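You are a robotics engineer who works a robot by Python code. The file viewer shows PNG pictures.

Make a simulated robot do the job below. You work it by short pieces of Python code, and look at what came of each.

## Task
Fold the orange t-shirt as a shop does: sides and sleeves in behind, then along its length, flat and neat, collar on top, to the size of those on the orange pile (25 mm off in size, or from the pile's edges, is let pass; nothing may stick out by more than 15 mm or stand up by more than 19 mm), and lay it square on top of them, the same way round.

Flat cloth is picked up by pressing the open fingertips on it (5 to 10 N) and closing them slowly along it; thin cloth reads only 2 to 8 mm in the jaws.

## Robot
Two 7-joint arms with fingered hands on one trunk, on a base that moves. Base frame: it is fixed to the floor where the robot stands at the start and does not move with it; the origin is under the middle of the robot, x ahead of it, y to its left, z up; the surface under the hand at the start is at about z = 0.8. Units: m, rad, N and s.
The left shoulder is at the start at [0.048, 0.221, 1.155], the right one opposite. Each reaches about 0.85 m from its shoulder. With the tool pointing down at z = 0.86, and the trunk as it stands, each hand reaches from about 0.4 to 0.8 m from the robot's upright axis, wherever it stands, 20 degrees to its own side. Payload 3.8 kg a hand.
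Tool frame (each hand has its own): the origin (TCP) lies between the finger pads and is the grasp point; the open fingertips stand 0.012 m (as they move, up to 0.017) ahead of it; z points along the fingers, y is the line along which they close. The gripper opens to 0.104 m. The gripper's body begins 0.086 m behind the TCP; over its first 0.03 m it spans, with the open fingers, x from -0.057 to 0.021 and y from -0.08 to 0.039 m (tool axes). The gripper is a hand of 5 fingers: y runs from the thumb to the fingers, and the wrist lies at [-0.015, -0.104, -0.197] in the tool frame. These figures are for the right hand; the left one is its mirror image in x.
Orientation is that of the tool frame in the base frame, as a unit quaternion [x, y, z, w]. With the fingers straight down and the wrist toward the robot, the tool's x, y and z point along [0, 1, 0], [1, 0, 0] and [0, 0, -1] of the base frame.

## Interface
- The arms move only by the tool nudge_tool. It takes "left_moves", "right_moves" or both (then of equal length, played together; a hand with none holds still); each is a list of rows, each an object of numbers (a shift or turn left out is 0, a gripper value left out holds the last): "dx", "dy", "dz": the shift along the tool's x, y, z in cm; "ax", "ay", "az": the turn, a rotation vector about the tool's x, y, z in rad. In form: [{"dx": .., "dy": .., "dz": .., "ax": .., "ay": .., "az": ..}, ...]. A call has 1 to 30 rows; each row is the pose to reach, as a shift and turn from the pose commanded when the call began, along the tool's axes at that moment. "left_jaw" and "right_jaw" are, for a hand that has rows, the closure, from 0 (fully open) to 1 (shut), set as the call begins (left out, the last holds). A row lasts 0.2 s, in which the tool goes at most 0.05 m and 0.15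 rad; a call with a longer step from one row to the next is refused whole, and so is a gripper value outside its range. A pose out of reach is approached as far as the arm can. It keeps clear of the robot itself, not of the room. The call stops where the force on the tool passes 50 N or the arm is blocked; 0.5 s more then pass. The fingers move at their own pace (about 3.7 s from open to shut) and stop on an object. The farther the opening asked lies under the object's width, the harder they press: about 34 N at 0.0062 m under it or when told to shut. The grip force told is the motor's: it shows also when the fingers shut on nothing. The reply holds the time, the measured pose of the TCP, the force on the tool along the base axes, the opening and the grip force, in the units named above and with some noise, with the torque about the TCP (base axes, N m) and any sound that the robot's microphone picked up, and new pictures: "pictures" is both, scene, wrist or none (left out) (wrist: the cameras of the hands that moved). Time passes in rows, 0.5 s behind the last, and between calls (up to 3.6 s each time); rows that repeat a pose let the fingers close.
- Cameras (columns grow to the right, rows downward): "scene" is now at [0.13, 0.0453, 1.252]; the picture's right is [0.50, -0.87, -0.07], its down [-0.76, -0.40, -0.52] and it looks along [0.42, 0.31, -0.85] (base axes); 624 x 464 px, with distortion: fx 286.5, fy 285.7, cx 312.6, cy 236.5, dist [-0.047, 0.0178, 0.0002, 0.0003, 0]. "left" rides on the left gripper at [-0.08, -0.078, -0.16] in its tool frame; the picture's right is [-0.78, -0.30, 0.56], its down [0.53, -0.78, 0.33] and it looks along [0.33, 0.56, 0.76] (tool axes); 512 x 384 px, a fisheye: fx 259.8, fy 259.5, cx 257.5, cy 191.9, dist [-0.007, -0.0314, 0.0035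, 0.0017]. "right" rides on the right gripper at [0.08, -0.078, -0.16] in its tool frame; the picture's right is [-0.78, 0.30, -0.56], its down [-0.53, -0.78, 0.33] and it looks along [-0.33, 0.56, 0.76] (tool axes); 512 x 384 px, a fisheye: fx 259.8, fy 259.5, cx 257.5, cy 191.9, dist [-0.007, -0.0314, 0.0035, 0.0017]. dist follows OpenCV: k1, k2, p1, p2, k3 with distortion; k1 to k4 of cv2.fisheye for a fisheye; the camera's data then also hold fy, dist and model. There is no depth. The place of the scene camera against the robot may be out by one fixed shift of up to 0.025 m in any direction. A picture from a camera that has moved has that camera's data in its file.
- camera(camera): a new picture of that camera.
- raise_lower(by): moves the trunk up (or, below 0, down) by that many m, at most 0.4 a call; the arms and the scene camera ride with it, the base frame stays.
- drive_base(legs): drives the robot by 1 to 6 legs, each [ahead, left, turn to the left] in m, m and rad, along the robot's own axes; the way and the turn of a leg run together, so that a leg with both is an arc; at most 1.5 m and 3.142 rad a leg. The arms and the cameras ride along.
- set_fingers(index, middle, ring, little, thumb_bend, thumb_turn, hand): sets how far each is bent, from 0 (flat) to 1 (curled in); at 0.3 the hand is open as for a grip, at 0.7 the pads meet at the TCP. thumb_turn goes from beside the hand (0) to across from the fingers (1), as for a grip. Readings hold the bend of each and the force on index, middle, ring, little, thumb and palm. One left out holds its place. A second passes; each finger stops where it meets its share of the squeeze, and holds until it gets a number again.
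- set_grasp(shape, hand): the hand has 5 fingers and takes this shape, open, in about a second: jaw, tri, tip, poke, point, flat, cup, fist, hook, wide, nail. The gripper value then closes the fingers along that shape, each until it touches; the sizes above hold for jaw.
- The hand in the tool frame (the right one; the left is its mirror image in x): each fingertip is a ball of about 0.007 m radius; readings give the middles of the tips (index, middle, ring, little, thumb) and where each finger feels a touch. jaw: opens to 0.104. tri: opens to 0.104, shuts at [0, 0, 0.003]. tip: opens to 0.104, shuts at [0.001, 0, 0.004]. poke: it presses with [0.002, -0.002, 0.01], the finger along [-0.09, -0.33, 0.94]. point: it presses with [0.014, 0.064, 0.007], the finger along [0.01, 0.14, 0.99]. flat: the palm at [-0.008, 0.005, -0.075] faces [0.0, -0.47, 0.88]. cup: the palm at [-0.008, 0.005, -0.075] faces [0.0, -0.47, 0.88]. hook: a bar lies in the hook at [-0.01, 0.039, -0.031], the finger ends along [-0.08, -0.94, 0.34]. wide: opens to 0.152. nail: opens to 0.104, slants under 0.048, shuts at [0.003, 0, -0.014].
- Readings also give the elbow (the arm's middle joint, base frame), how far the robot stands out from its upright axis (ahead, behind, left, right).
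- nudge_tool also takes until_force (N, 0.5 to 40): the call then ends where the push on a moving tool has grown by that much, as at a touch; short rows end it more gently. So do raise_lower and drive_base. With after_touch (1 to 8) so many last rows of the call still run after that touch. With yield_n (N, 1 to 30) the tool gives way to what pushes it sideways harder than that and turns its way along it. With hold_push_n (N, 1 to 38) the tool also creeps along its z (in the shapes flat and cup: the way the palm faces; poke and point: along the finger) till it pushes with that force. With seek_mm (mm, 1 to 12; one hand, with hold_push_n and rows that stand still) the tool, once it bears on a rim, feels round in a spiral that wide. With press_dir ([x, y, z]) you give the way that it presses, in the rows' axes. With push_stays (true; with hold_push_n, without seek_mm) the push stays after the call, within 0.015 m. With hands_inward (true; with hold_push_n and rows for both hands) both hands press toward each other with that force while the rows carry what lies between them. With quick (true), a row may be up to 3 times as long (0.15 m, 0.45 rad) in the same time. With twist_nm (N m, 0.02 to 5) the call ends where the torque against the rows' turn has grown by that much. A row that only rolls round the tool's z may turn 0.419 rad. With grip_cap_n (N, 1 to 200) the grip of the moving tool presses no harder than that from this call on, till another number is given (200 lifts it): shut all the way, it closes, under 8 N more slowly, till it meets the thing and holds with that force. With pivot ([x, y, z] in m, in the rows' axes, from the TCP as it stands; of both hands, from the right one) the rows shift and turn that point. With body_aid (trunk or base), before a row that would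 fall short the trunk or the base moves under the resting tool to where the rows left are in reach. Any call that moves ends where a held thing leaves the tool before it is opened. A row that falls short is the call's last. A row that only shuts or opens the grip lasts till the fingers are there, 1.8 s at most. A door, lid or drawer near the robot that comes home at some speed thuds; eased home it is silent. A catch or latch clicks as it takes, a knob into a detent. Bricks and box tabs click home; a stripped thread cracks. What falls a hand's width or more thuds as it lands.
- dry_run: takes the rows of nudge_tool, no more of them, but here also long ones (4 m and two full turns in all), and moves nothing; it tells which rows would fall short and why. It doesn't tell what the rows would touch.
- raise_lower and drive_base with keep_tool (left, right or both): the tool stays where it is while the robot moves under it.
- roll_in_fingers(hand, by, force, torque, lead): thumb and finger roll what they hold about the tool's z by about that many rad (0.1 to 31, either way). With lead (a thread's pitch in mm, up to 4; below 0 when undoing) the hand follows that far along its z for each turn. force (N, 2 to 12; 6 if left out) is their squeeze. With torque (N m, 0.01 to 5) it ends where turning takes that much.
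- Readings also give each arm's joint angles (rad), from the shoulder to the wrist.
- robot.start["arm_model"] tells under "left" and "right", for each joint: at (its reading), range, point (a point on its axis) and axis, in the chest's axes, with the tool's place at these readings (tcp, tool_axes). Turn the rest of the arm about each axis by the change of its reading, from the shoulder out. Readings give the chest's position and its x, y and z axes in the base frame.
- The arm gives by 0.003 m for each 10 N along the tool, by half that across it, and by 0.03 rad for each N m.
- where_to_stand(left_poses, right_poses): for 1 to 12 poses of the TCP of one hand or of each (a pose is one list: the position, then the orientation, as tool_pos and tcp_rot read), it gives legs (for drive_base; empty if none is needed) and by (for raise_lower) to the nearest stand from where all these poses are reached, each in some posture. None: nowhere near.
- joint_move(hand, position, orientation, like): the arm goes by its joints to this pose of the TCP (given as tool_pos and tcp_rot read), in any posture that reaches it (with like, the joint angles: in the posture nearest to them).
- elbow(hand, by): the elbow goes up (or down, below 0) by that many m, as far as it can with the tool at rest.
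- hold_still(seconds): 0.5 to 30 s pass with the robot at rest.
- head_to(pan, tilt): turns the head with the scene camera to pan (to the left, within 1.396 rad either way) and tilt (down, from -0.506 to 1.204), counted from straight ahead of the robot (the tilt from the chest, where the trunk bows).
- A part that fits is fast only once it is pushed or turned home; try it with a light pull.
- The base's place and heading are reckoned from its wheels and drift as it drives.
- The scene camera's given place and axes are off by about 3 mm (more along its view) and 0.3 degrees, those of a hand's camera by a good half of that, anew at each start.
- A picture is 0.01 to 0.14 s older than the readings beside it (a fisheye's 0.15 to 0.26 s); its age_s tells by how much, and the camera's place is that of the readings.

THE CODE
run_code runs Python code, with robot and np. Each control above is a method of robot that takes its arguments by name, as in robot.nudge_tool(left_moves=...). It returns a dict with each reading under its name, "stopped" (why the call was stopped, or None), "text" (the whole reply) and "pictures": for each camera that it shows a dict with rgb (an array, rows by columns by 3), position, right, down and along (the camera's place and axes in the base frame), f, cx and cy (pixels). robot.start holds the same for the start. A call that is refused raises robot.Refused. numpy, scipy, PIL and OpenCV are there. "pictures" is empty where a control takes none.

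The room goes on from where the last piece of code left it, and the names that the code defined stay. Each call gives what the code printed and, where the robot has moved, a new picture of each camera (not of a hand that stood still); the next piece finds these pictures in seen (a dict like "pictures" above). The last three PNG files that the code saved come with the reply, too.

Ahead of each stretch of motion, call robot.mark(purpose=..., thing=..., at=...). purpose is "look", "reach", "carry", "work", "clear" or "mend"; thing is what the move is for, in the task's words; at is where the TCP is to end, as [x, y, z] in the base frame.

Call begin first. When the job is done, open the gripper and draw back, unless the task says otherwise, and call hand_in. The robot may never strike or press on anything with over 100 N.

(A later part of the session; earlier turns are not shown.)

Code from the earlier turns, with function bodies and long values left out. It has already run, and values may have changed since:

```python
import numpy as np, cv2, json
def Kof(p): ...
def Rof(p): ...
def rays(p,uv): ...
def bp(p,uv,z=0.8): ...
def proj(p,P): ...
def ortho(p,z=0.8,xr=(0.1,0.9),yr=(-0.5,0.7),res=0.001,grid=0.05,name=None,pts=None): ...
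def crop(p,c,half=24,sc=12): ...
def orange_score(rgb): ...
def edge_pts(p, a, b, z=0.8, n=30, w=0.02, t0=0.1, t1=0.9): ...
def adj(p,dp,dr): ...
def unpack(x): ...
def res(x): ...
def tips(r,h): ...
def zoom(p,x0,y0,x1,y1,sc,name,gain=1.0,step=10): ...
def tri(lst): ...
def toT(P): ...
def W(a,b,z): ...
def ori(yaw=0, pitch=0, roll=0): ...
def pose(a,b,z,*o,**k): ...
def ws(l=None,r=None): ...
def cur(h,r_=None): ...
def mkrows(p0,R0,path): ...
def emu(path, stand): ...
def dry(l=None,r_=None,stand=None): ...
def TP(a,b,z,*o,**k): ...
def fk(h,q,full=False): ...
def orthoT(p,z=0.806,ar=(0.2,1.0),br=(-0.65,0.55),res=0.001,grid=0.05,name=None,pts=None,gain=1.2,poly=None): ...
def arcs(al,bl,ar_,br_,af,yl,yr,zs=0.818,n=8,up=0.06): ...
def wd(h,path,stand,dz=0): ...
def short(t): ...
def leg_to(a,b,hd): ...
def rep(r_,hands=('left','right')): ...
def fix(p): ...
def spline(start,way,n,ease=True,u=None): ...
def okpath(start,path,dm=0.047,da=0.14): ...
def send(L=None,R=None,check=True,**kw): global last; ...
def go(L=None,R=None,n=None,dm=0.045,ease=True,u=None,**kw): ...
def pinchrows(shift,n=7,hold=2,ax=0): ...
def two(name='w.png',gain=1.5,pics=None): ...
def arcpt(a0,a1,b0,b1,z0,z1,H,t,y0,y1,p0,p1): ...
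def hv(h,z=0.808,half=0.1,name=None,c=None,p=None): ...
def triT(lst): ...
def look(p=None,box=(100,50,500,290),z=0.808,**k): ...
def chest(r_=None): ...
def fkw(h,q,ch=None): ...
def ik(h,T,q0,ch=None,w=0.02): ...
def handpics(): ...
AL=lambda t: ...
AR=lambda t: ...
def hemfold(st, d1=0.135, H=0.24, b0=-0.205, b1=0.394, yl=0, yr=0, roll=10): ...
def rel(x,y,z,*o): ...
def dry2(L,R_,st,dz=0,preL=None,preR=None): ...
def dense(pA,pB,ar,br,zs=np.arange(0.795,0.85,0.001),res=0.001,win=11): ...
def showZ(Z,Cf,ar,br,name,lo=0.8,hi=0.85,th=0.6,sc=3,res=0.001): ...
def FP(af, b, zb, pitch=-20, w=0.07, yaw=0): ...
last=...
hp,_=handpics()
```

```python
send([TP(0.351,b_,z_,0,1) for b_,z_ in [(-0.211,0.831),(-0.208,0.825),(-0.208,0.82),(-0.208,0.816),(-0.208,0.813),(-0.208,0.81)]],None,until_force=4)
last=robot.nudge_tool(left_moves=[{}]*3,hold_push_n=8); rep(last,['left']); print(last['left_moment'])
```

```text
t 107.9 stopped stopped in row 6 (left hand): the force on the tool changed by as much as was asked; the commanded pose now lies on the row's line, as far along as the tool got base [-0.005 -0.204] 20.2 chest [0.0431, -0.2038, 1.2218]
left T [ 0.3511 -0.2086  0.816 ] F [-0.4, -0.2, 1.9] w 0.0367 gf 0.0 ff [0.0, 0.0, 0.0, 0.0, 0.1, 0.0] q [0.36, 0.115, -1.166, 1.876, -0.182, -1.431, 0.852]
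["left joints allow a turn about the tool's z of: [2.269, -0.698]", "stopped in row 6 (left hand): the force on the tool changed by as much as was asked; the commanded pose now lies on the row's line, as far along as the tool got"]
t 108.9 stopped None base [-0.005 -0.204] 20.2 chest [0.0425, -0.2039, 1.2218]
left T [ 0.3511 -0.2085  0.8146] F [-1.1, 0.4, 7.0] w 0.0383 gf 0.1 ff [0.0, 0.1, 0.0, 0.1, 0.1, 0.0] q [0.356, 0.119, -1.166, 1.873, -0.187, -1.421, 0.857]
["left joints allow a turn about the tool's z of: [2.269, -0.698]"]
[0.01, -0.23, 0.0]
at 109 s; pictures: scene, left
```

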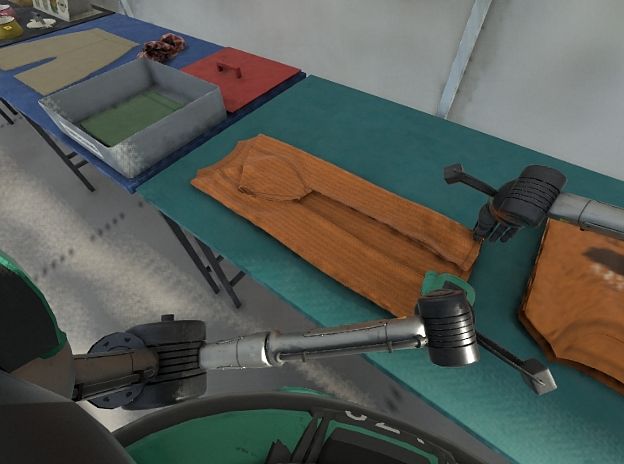

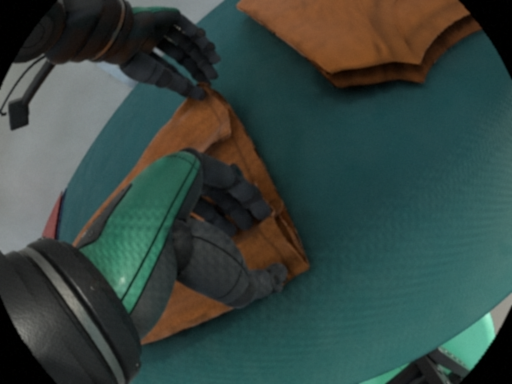

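```python
last=robot.nudge_tool(left_moves=[{'ax':-0.02}]*3,hold_push_n=8); rep(last,['left']); print(last['left_moment'],last['left_fingertips'])
print(np.degrees(np.arcsin(cur('left')[1][2,1])))
```

```text
t 109.9 stopped None base [-0.005 -0.204] 20.2 chest [0.0424, -0.2039, 1.2217]
left T [ 0.3507 -0.2088  0.8149] F [-1.7, 0.3, 8.7] w 0.035 gf 0.1 ff [0.1, 0.0, 0.0, 0.1, 0.0, 0.0] q [0.353, 0.124, -1.175, 1.878, -0.208, -1.414, 0.866]
["left joints allow a turn about the tool's z of: [2.269, -0.698]"]
[-0.01, -0.01, -0.01] [[-0.0065, 0.0249, 0.0038], [0.0102, 0.0259, 0.0038], [0.0281, 0.0258, 0.0006], [0.0426, 0.0285, -0.012], [-0.0003, -0.027, 0.003]]
2.3625801435725884
at 110 s; pictures: scene, left
```

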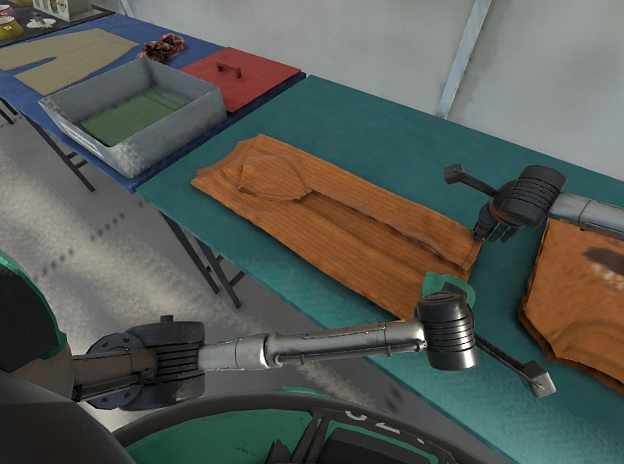

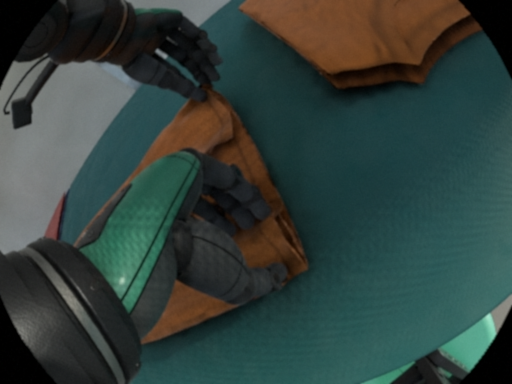

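```python
robot.mark(purpose="work",thing="near hem corner of the orange t-shirt",at=list(W(0.365,-0.209,0.815)))
rows=[dict(dy=1.5*min(1,(i+1)/6),ax=a_) for i,a_ in enumerate([-0.006,-0.012,-0.02,-0.03,-0.04,-0.045,-0.045,-0.045,-0.045])]
last=robot.nudge_tool(left_moves=rows,left_jaw=1,hold_push_n=8,grip_cap_n=22); rep(last,['left']); print(last['left_moment'],last['left_fingertips'])
hp,_=handpics(); zoom(hp['left'],180,150,330,330,5,'z1.png',1.8,20)
```

```text
t 112.2 stopped None base [-0.005 -0.204] 20.2 chest [0.0425, -0.2038, 1.2217]
left T [ 0.3659 -0.2088  0.8157] F [-1.3, -0.7, 7.8] w 0.0 gf 22.0 ff [0.0, 0.1, 0.1, 0.0, 0.0, 0.0] q [0.365, 0.117, -1.173, 1.85, -0.234, -1.365, 0.876]
["left joints allow a turn about the tool's z of: [2.269, -0.698]"]
[0.01, -0.03, 0.0] [[-0.0058, 0.006, 0.0046], [0.0106, 0.006, 0.0045], [0.028, 0.0006, 0.0005], [0.0428, 0.001, -0.0114], [0.0011, -0.0097, 0.0042]]
at 112 s; pictures: scene, left, z1.png
```

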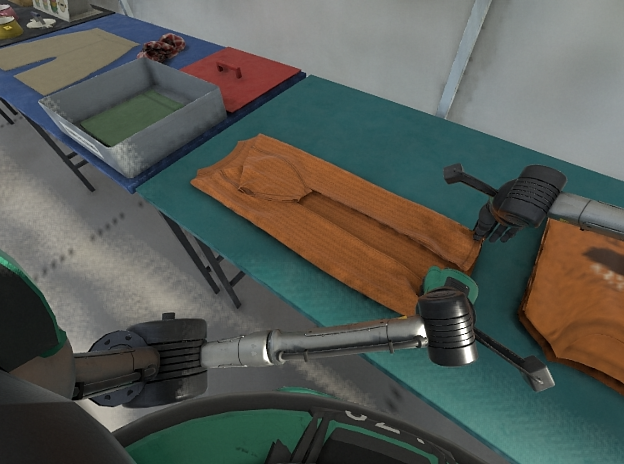

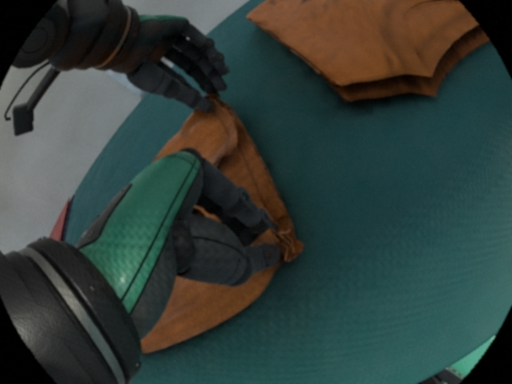

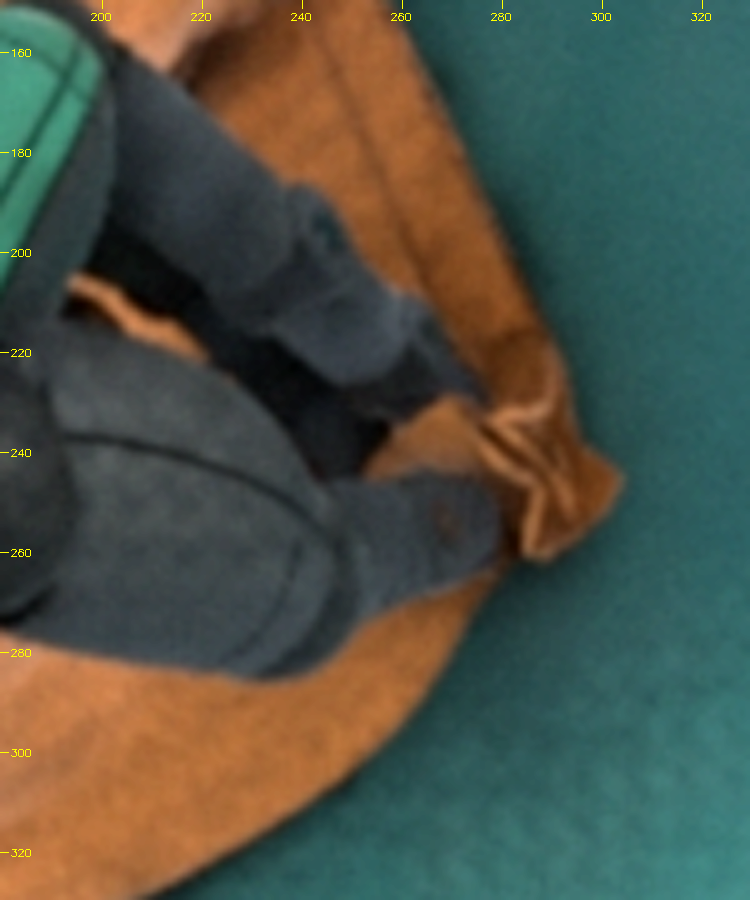

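```python
robot.mark(purpose="work",thing="hem of the orange t-shirt",at=list(W(0.365,-0.083,1.045)))
way=[(0.004,0.85),(0.024,0.91),(0.064,0.985),(0.126,1.045)]
L=[TP(0.365,-0.2088+db,z_,0,4) for db,z_ in way]; R_=[TP(0.554,-0.197+db,z_,0,-0.8) for db,z_ in way]
R_[0]=TP(0.553,-0.193,0.856,0,-0.8)
go(L,R_,n=14,u=[0,0.16,0.4,0.7,1])
hp,_=handpics()
```

```text
t 115.5 stopped None base [-0.005 -0.204] 20.2 chest [0.0431, -0.2032, 1.2219]
left T [ 0.3655 -0.082   1.0412] F [0.4, 0.5, -0.9] w 0.0 gf 22.0 ff [0.0, 0.1, 0.0, 0.1, 0.1, 0.1] q [0.74, 0.253, -0.798, 2.292, 0.333, -1.913, 0.703]
right T [ 0.5546 -0.0707  1.045 ] F [0.2, -0.4, 0.0] w 0.0 gf 22.1 ff [0.1, 0.0, 0.1, 0.0, 0.0, 0.1] q [1.585, 0.471, -1.431, 1.606, -2.246, 1.609, -1.709]
["left joints allow a turn about the tool's z of: [2.094, -0.175]", "right joints allow a turn about the tool's z of: [1.571, -1.047]"]
at 116 s; pictures: scene, right, left
```

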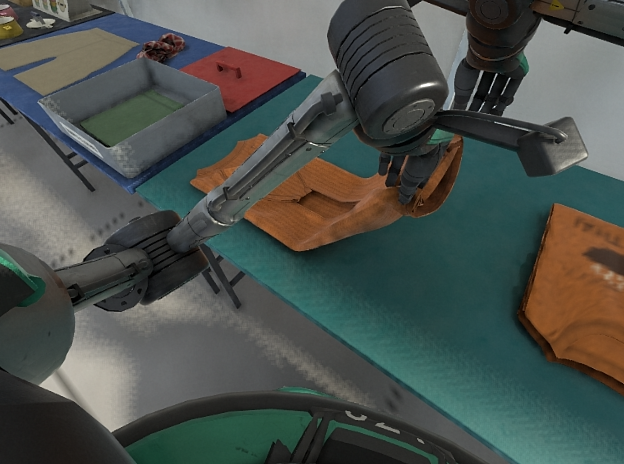

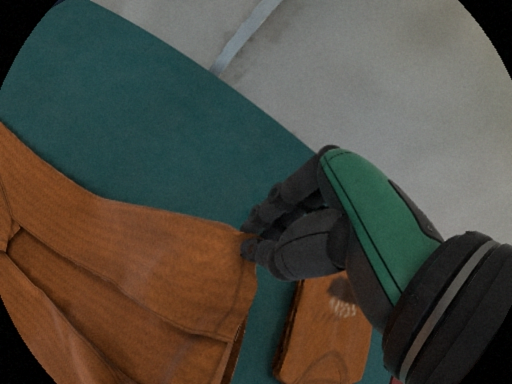

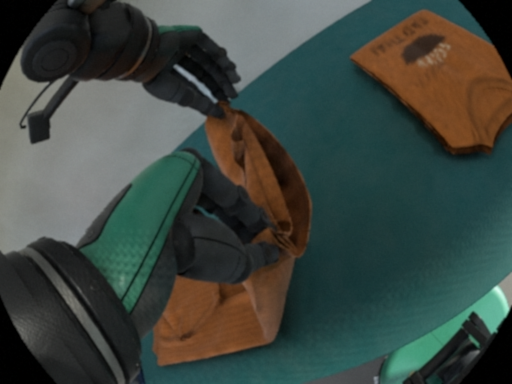

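```python
zoom(hp['left'],140,80,340,380,3.5,'z1.png',1.7,20)
zoom(seen['scene'],180,110,490,270,4,'z2.png',1.4,20)
```

```text
at 116 s; pictures: z1.png, z2.png
```

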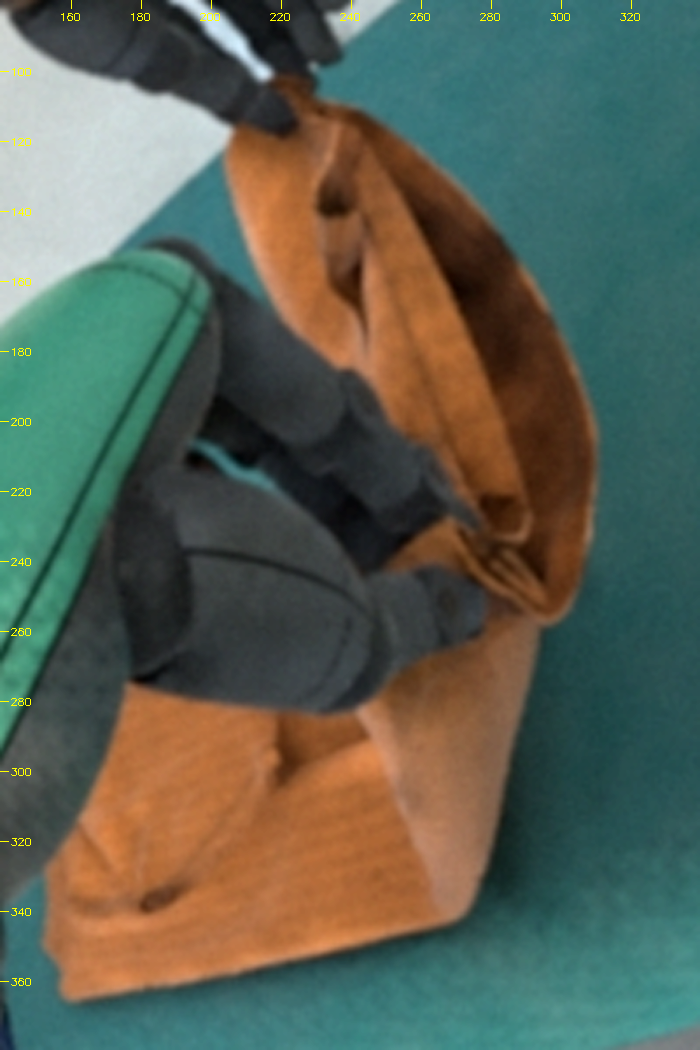

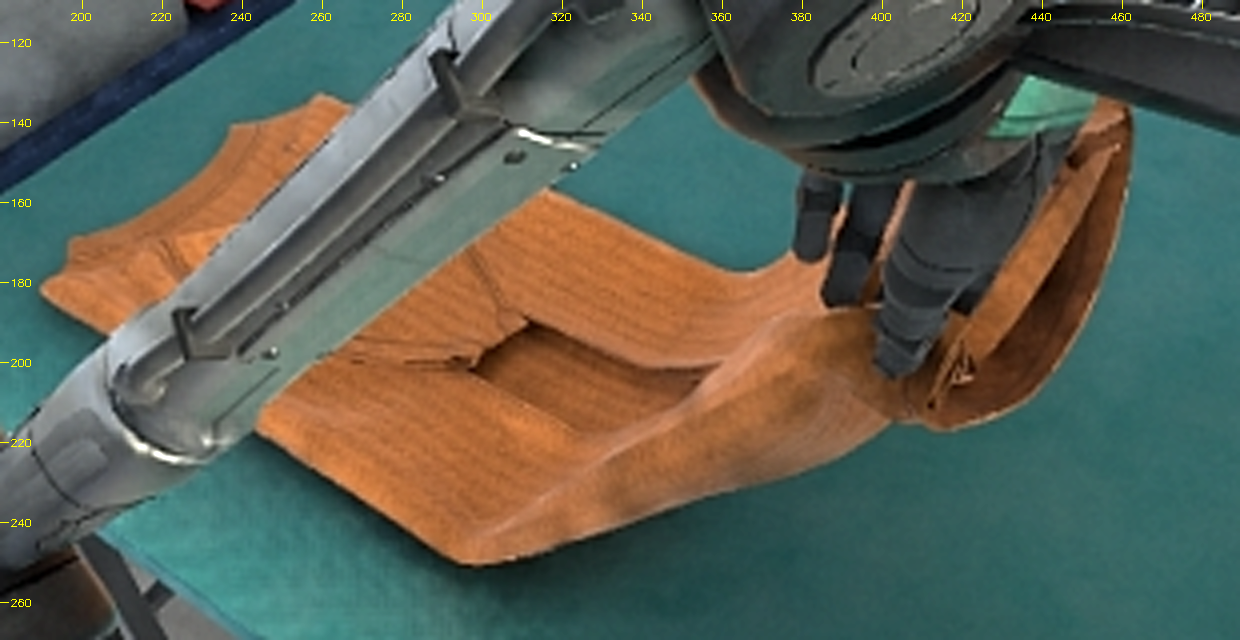

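```python
robot.mark(purpose="work",thing="hem of the orange t-shirt",at=list(W(0.365,0.247,1.045)))
last=robot.drive_base(legs=[leg_to(-0.005,0.126,20.2)]); rep(last)
hp,_=handpics()
p=look(last['pictures']['scene'],box=(200,60,624,400),ar=(0.2,0.85),z=0.812)
```

```text
t 117.5 stopped None base [-0.002  0.122] 20.1 chest [-0.045, 0.1184, 1.2219]
left T [0.3673 0.2521 1.0405] F [0.3, 0.7, -0.8] w 0.0 gf 22.3 ff [0.1, 0.0, 0.0, 0.0, 0.1, 0.0] q [0.74, 0.251, -0.796, 2.29, 0.335, -1.911, 0.703]
right T [0.5557 0.2648 1.0443] F [0.1, 0.0, -0.2] w 0.0 gf 22.0 ff [0.0, 0.0, 0.0, 0.0, 0.0, 0.1] q [1.585, 0.471, -1.433, 1.606, -2.248, 1.609, -1.709]
at 118 s; pictures: scene, right, left, z1.png, o2.png
```

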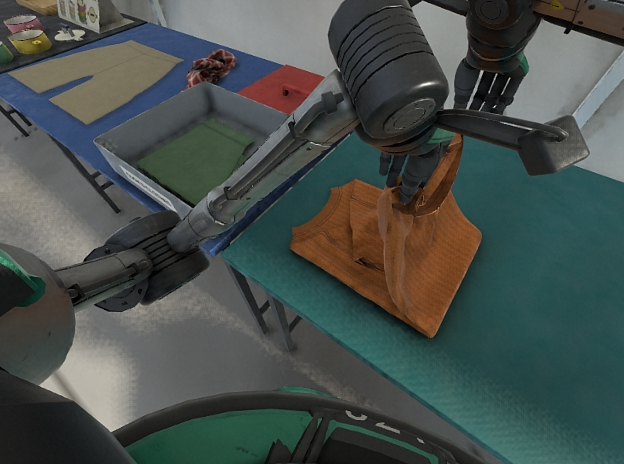

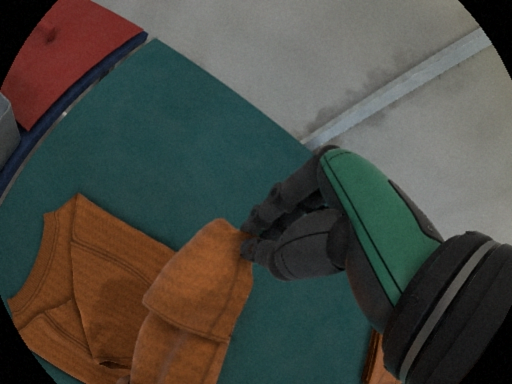

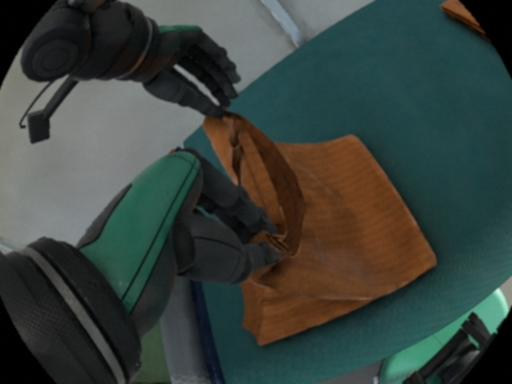

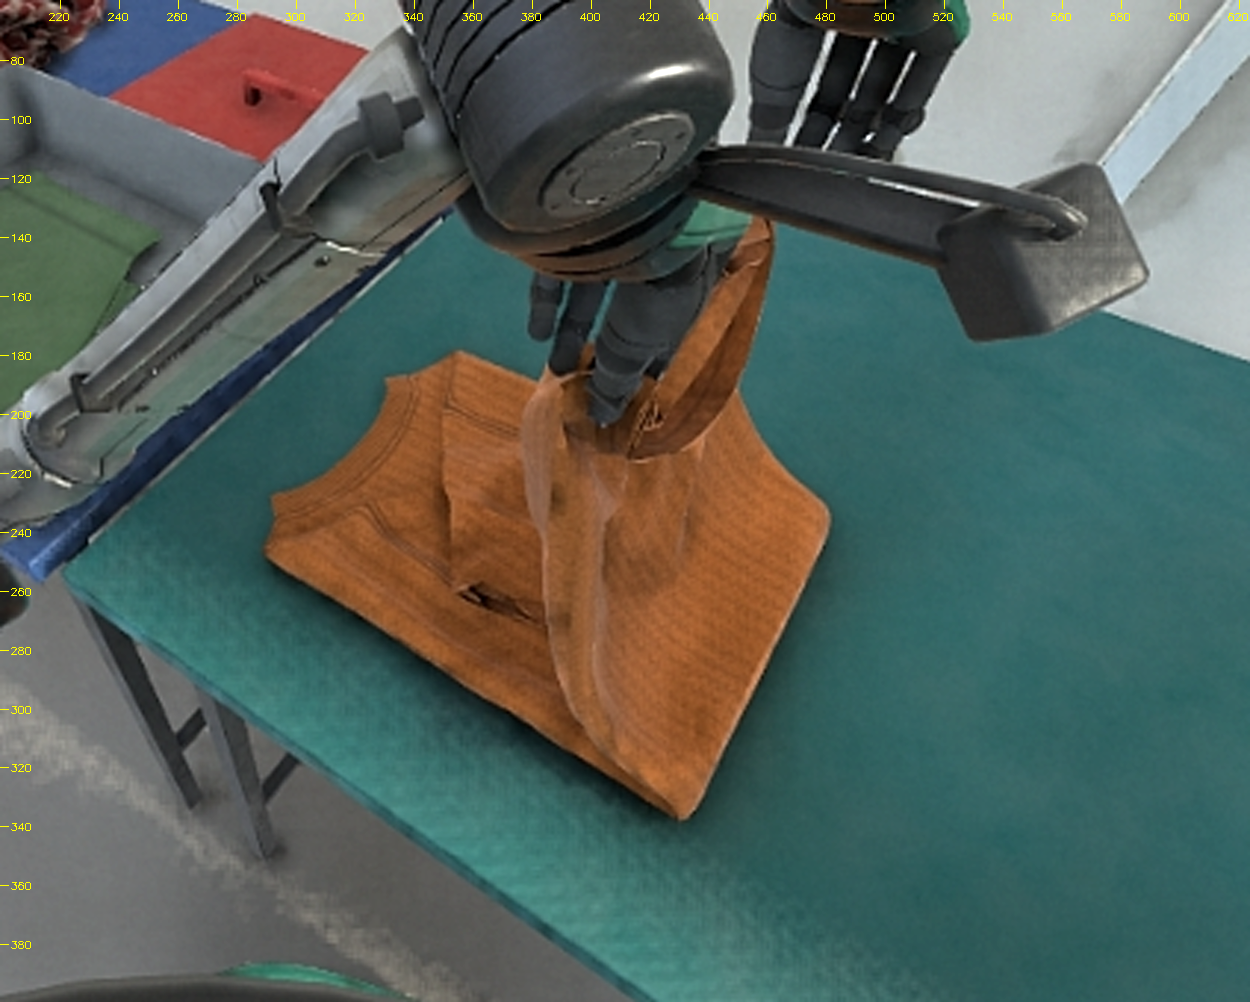

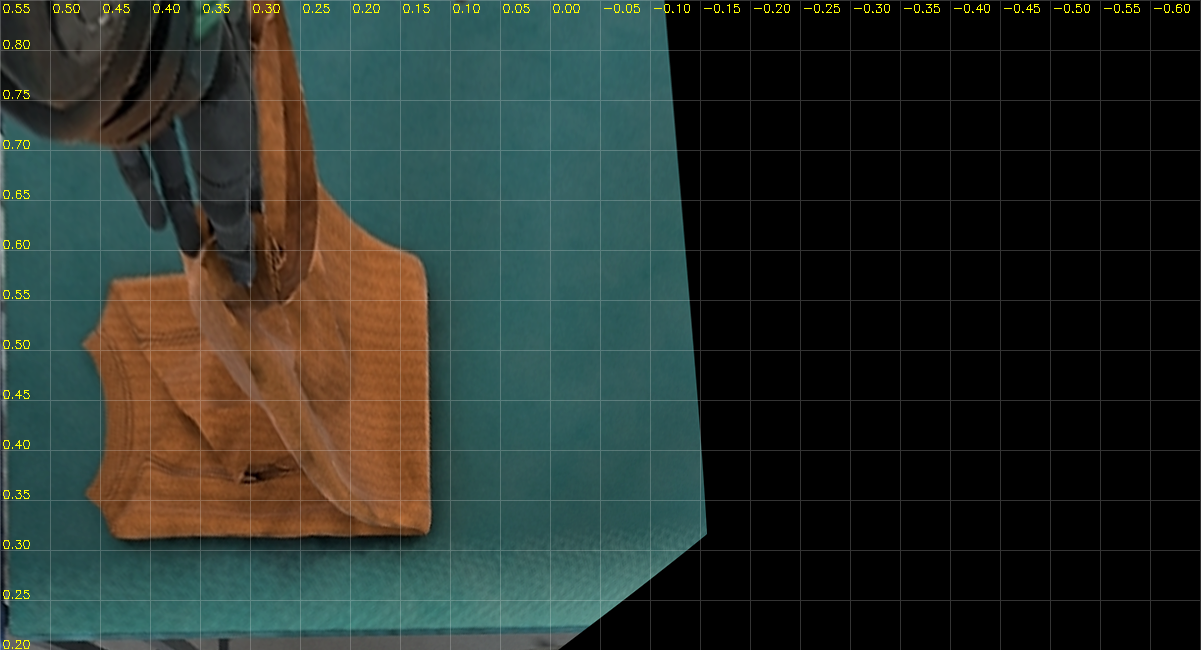

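```python
robot.mark(purpose="work",thing="hem of the orange t-shirt",at=list(W(0.367,0.39,0.862)))
way=[(0.298,0.995,-2),(0.342,0.945,-4),(0.381,0.895,-6),(0.399,0.866,-8)]
L=[TP(0.366,b_-0.011,z_-0.002,0,4,ro) for b_,z_,ro in way]; R_=[TP(0.555,b_+0.001,z_,0,2,ro*0.6) for b_,z_,ro in way]
go(L,R_,n=13)
hp,_=handpics()
p=look(box=(230,120,530,370),ar=(0.2,0.7),br=(0,0.55),res=0.0005,z=0.82)
```

```text
t 120.8 stopped None base [-0.002  0.122] 20.1 chest [-0.0443, 0.1137, 1.2219]
left T [0.3656 0.3847 0.865 ] F [0.2, 0.1, -0.4] w 0.0 gf 22.1 ff [0.0, 0.0, 0.0, 0.0, 0.0, 0.1] q [0.218, 0.717, -0.518, 2.135, 0.532, -1.1, 0.466]
right T [0.554  0.3967 0.8673] F [0.5, -0.6, -0.2] w 0.0 gf 22.0 ff [0.0, 0.1, 0.0, 0.0, 0.1, 0.0] q [1.363, -0.176, -1.655, 0.735, -2.442, 1.285, -1.682]
["left joints allow a turn about the tool's z of: [2.094, -1.571]", "right joints allow a turn about the tool's z of: [0.175, -1.047]"]
at 121 s; pictures: scene, right, left, z1.png, o2.png
```

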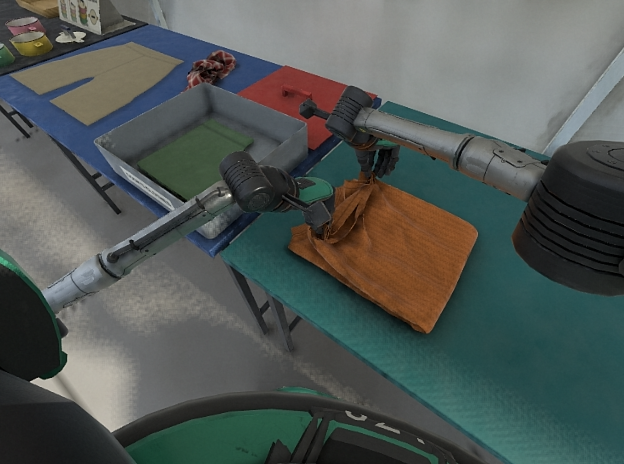

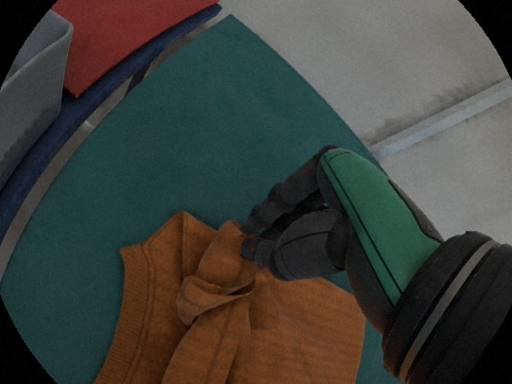

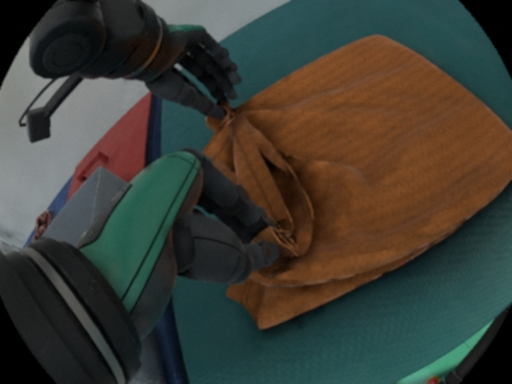

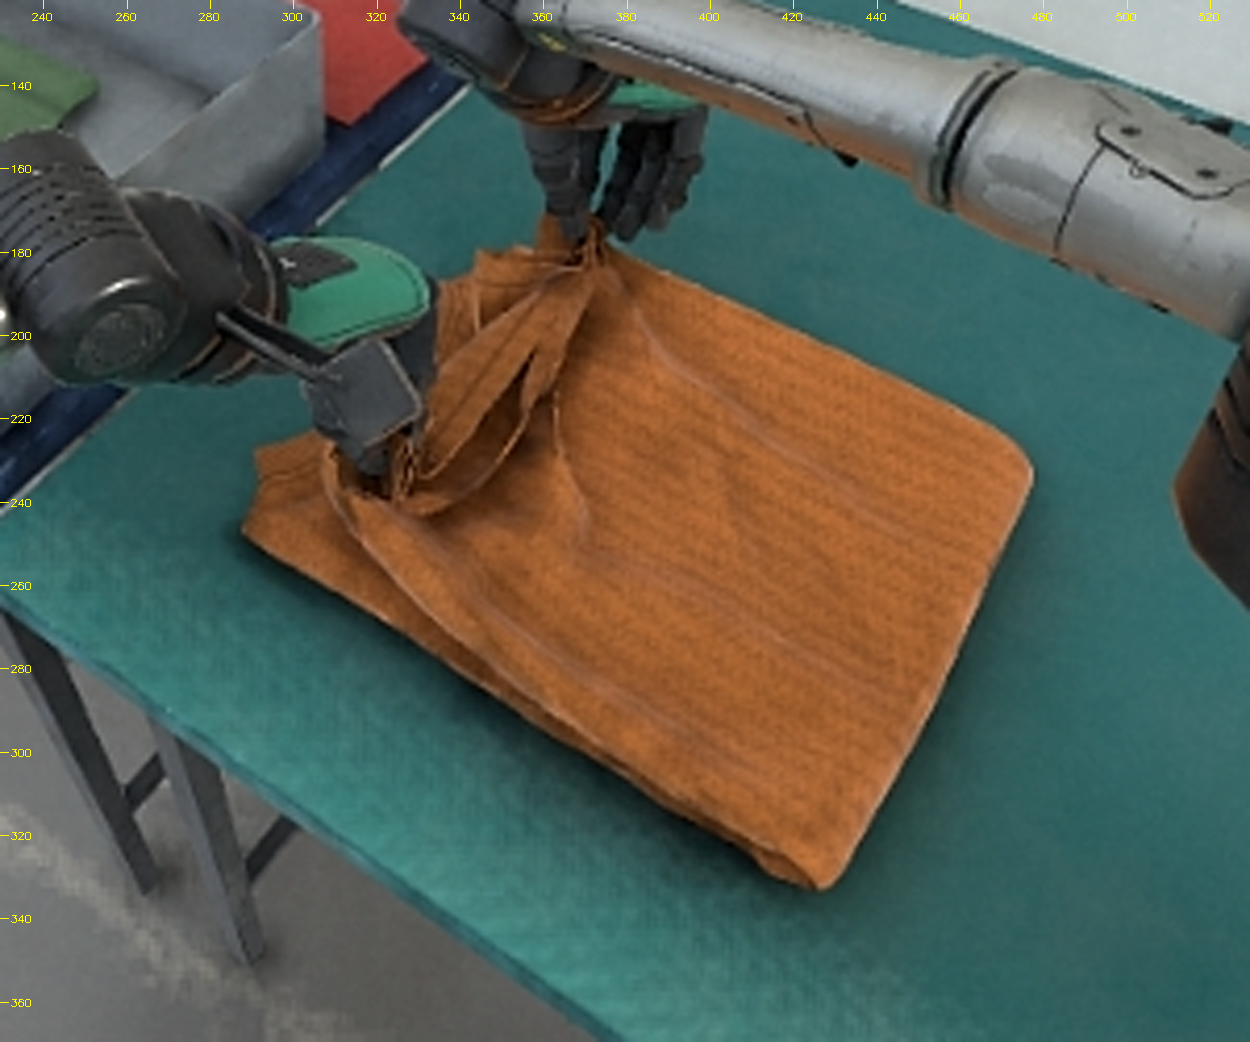

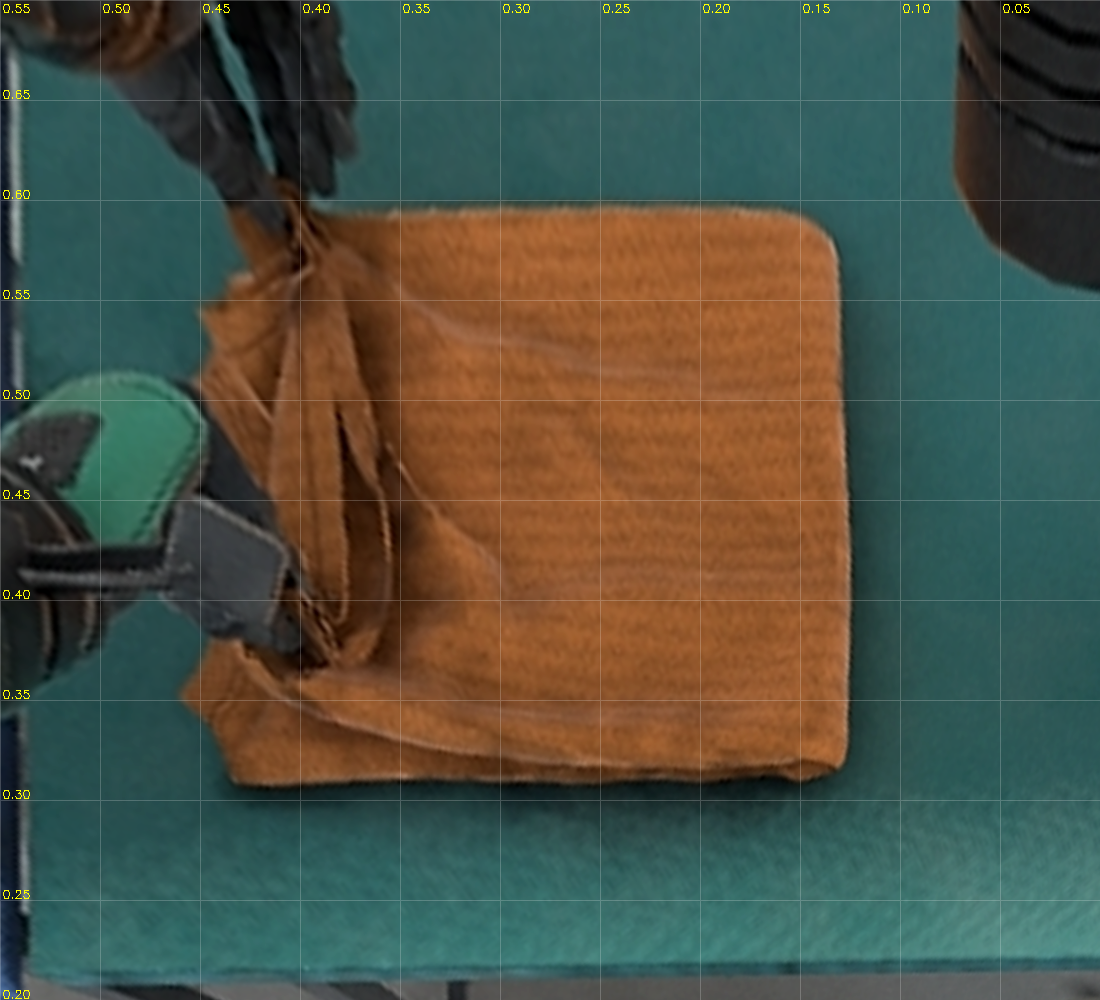

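```python
def hp_(b_,z_,pi_,ro): return TP(0.366,b_-0.011,z_-0.002,0,4+pi_,ro),TP(0.555,b_+0.001,z_,0,2+pi_*0.5,ro*0.6)
up=[(0.375,0.895,0,-6),(0.32,0.965,4,-3),(0.24,1.04,12,0),(0.16,1.095,20,0),(0.09,1.118,24,0)]
dn=[(0.14,1.095,20,0),(0.205,1.044,13,-2),(0.295,0.95,4,-8),(0.34,0.895,0,-14),(0.358,0.868,0,-18)]
P_=[hp_(*w) for w in up+dn]
print(short(dry([x[0] for x in P_],[x[1] for x in P_])))
```

```text
every row is in reach
at 121 s; pictures: scene
```

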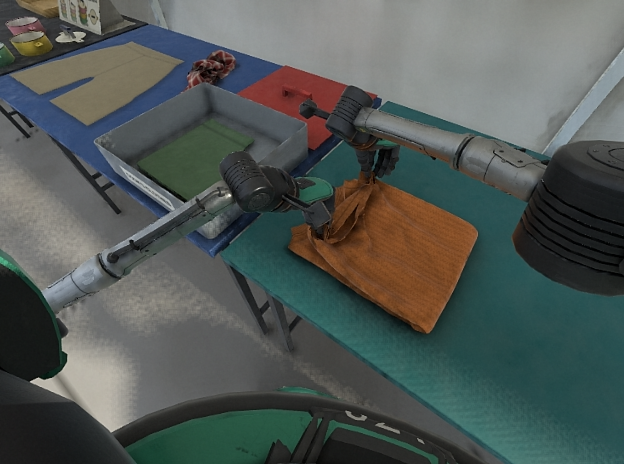

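```python
robot.mark(purpose="mend",thing="cross fold of the orange t-shirt",at=list(W(0.366,0.079,1.116)))
P_=[hp_(*w) for w in up]
go([x[0] for x in P_],[x[1] for x in P_],n=18)
hp,_=handpics()
p=look(box=(230,60,624,400),ar=(0.2,0.7),br=(0,0.55),res=0.0005,z=0.815)
```

```text
t 125.3 stopped None base [-0.002  0.122] 20.1 chest [-0.044, 0.1133, 1.2214]
left T [0.3651 0.0791 1.1178] F [0.3, 0.0, -1.0] w 0.0 gf 22.2 ff [0.0, 0.1, 0.0, 0.0, 0.0, 0.1] q [1.08, -0.093, -1.274, 2.187, -0.017, -1.93, 1.089]
right T [0.556  0.0919 1.1205] F [0.2, 0.1, -0.4] w 0.0 gf 22.6 ff [0.1, 0.0, 0.1, 0.1, 0.1, 0.0] q [1.7, 1.061, -1.414, 2.15, -2.306, 1.59, -1.766]
["left joints allow a turn about the tool's z of: [2.269, -0.175]", "right joints allow a turn about the tool's z of: [5.061, -0.873]"]
at 125 s; pictures: scene, right, left, z1.png, o2.png
```

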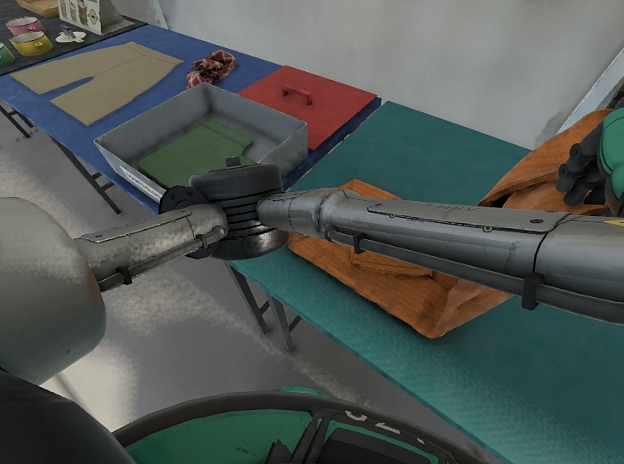

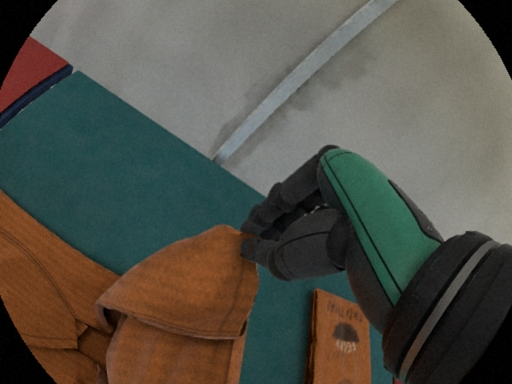

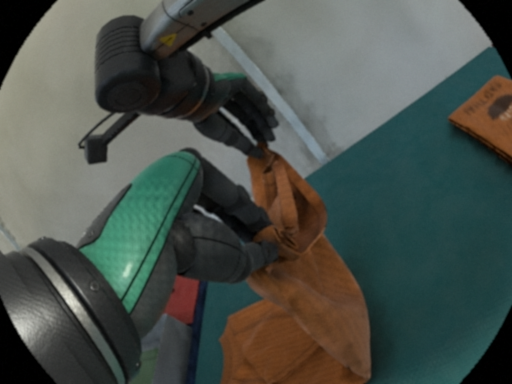

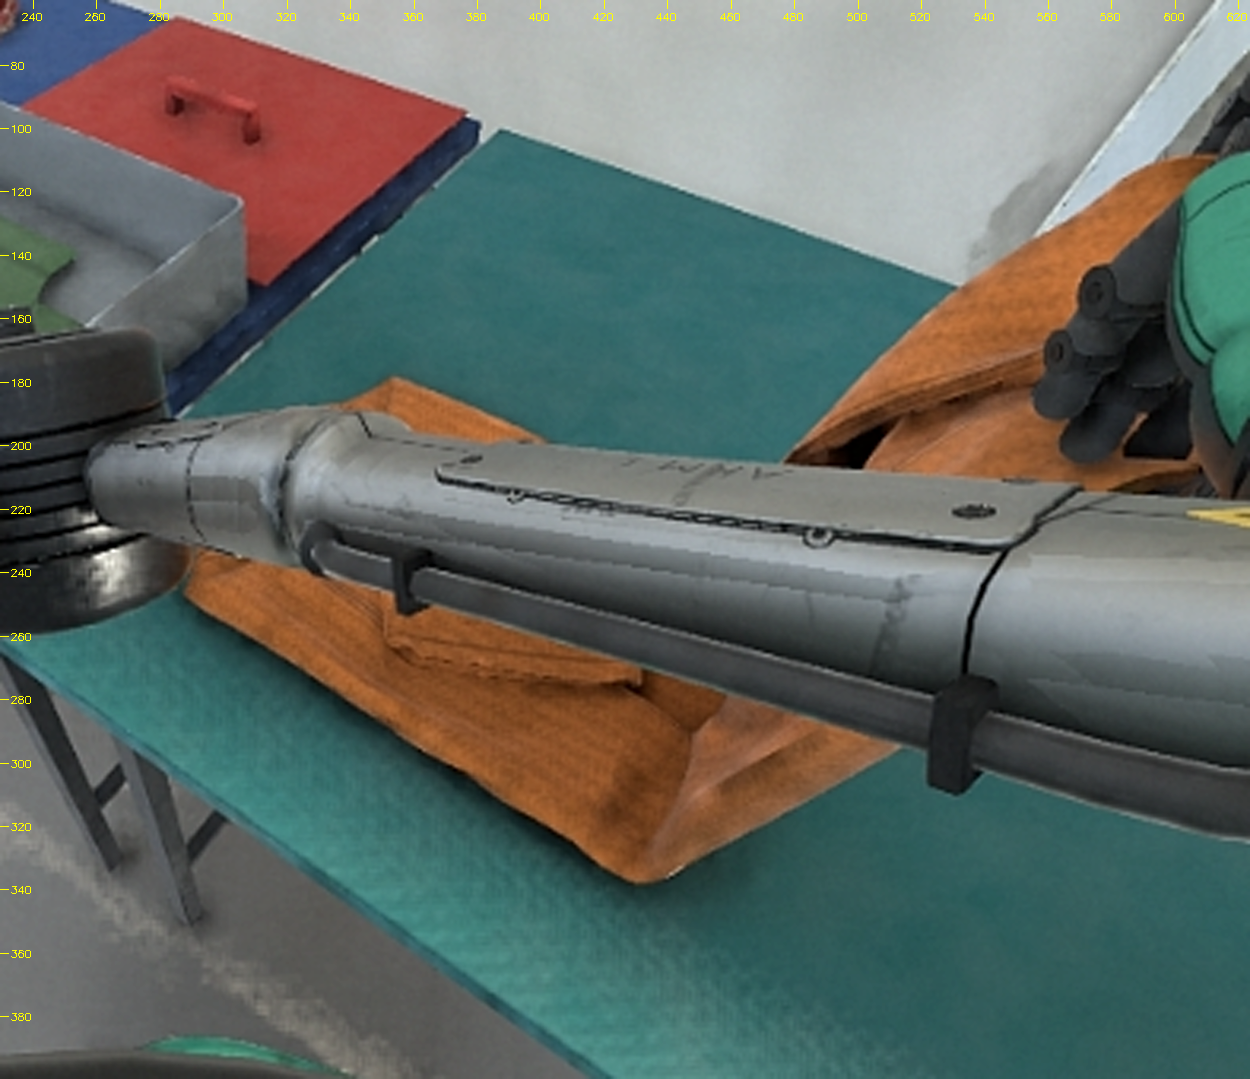

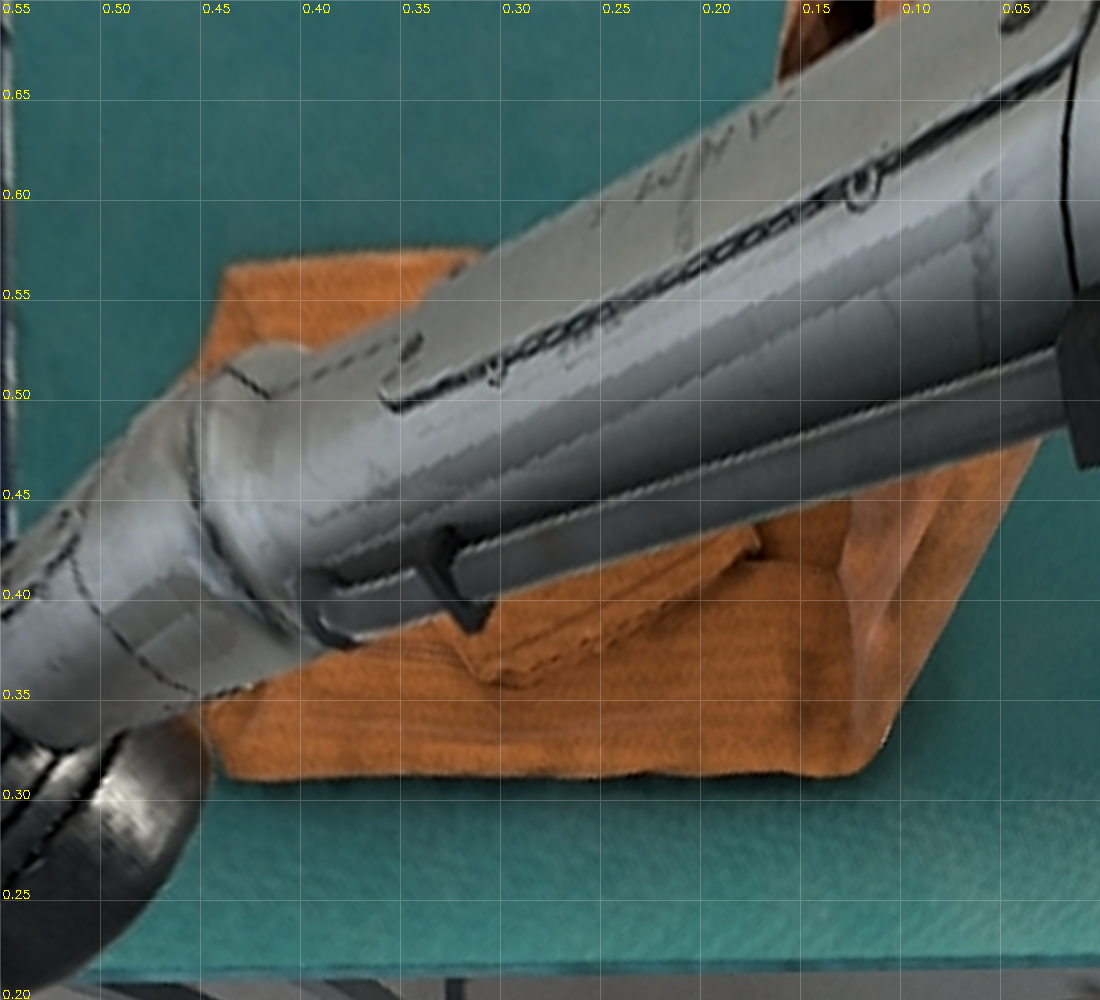

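```python
robot.mark(purpose="work",thing="hem of the orange t-shirt",at=list(W(0.366,0.344,0.866)))
dn=[(0.055,1.103,24,0),(0.055,1.085,22,0),(0.12,1.065,18,0),(0.195,1.025,12,-2),(0.285,0.945,4,-8),(0.335,0.893,0,-14),(0.355,0.868,0,-18)]
P_=[hp_(*w) for w in dn]
go([x[0] for x in P_],[x[1] for x in P_],n=24,u=[0,0.12,0.2,0.35,0.5,0.75,0.91,1])
hp,_=handpics()
p=look(box=(230,120,530,370),ar=(0.2,0.7),br=(0,0.55),res=0.0005,z=0.82)
```

```text
t 130.7 stopped None base [-0.002  0.122] 20.1 chest [-0.0439, 0.1136, 1.221]
left T [0.3653 0.3449 0.866 ] F [0.3, -0.1, -0.6] w 0.0 gf 22.1 ff [0.0, 0.0, 0.0, 0.1, 0.1, 0.1] q [0.845, 1.038, -1.271, 2.122, 0.654, -0.724, 0.997]
right T [0.5567 0.3563 0.8677] F [0.6, -0.5, -0.2] w 0.0 gf 22.1 ff [0.1, 0.0, 0.1, 0.0, 0.1, 0.0] q [1.377, -0.08, -1.677, 0.878, -2.449, 1.395, -1.7]
["left joints allow a turn about the tool's z of: [0.349, -1.745]", "right joints allow a turn about the tool's z of: [0.349, -1.047]"]
at 131 s; pictures: scene, right, left, z1.png, o2.png
```

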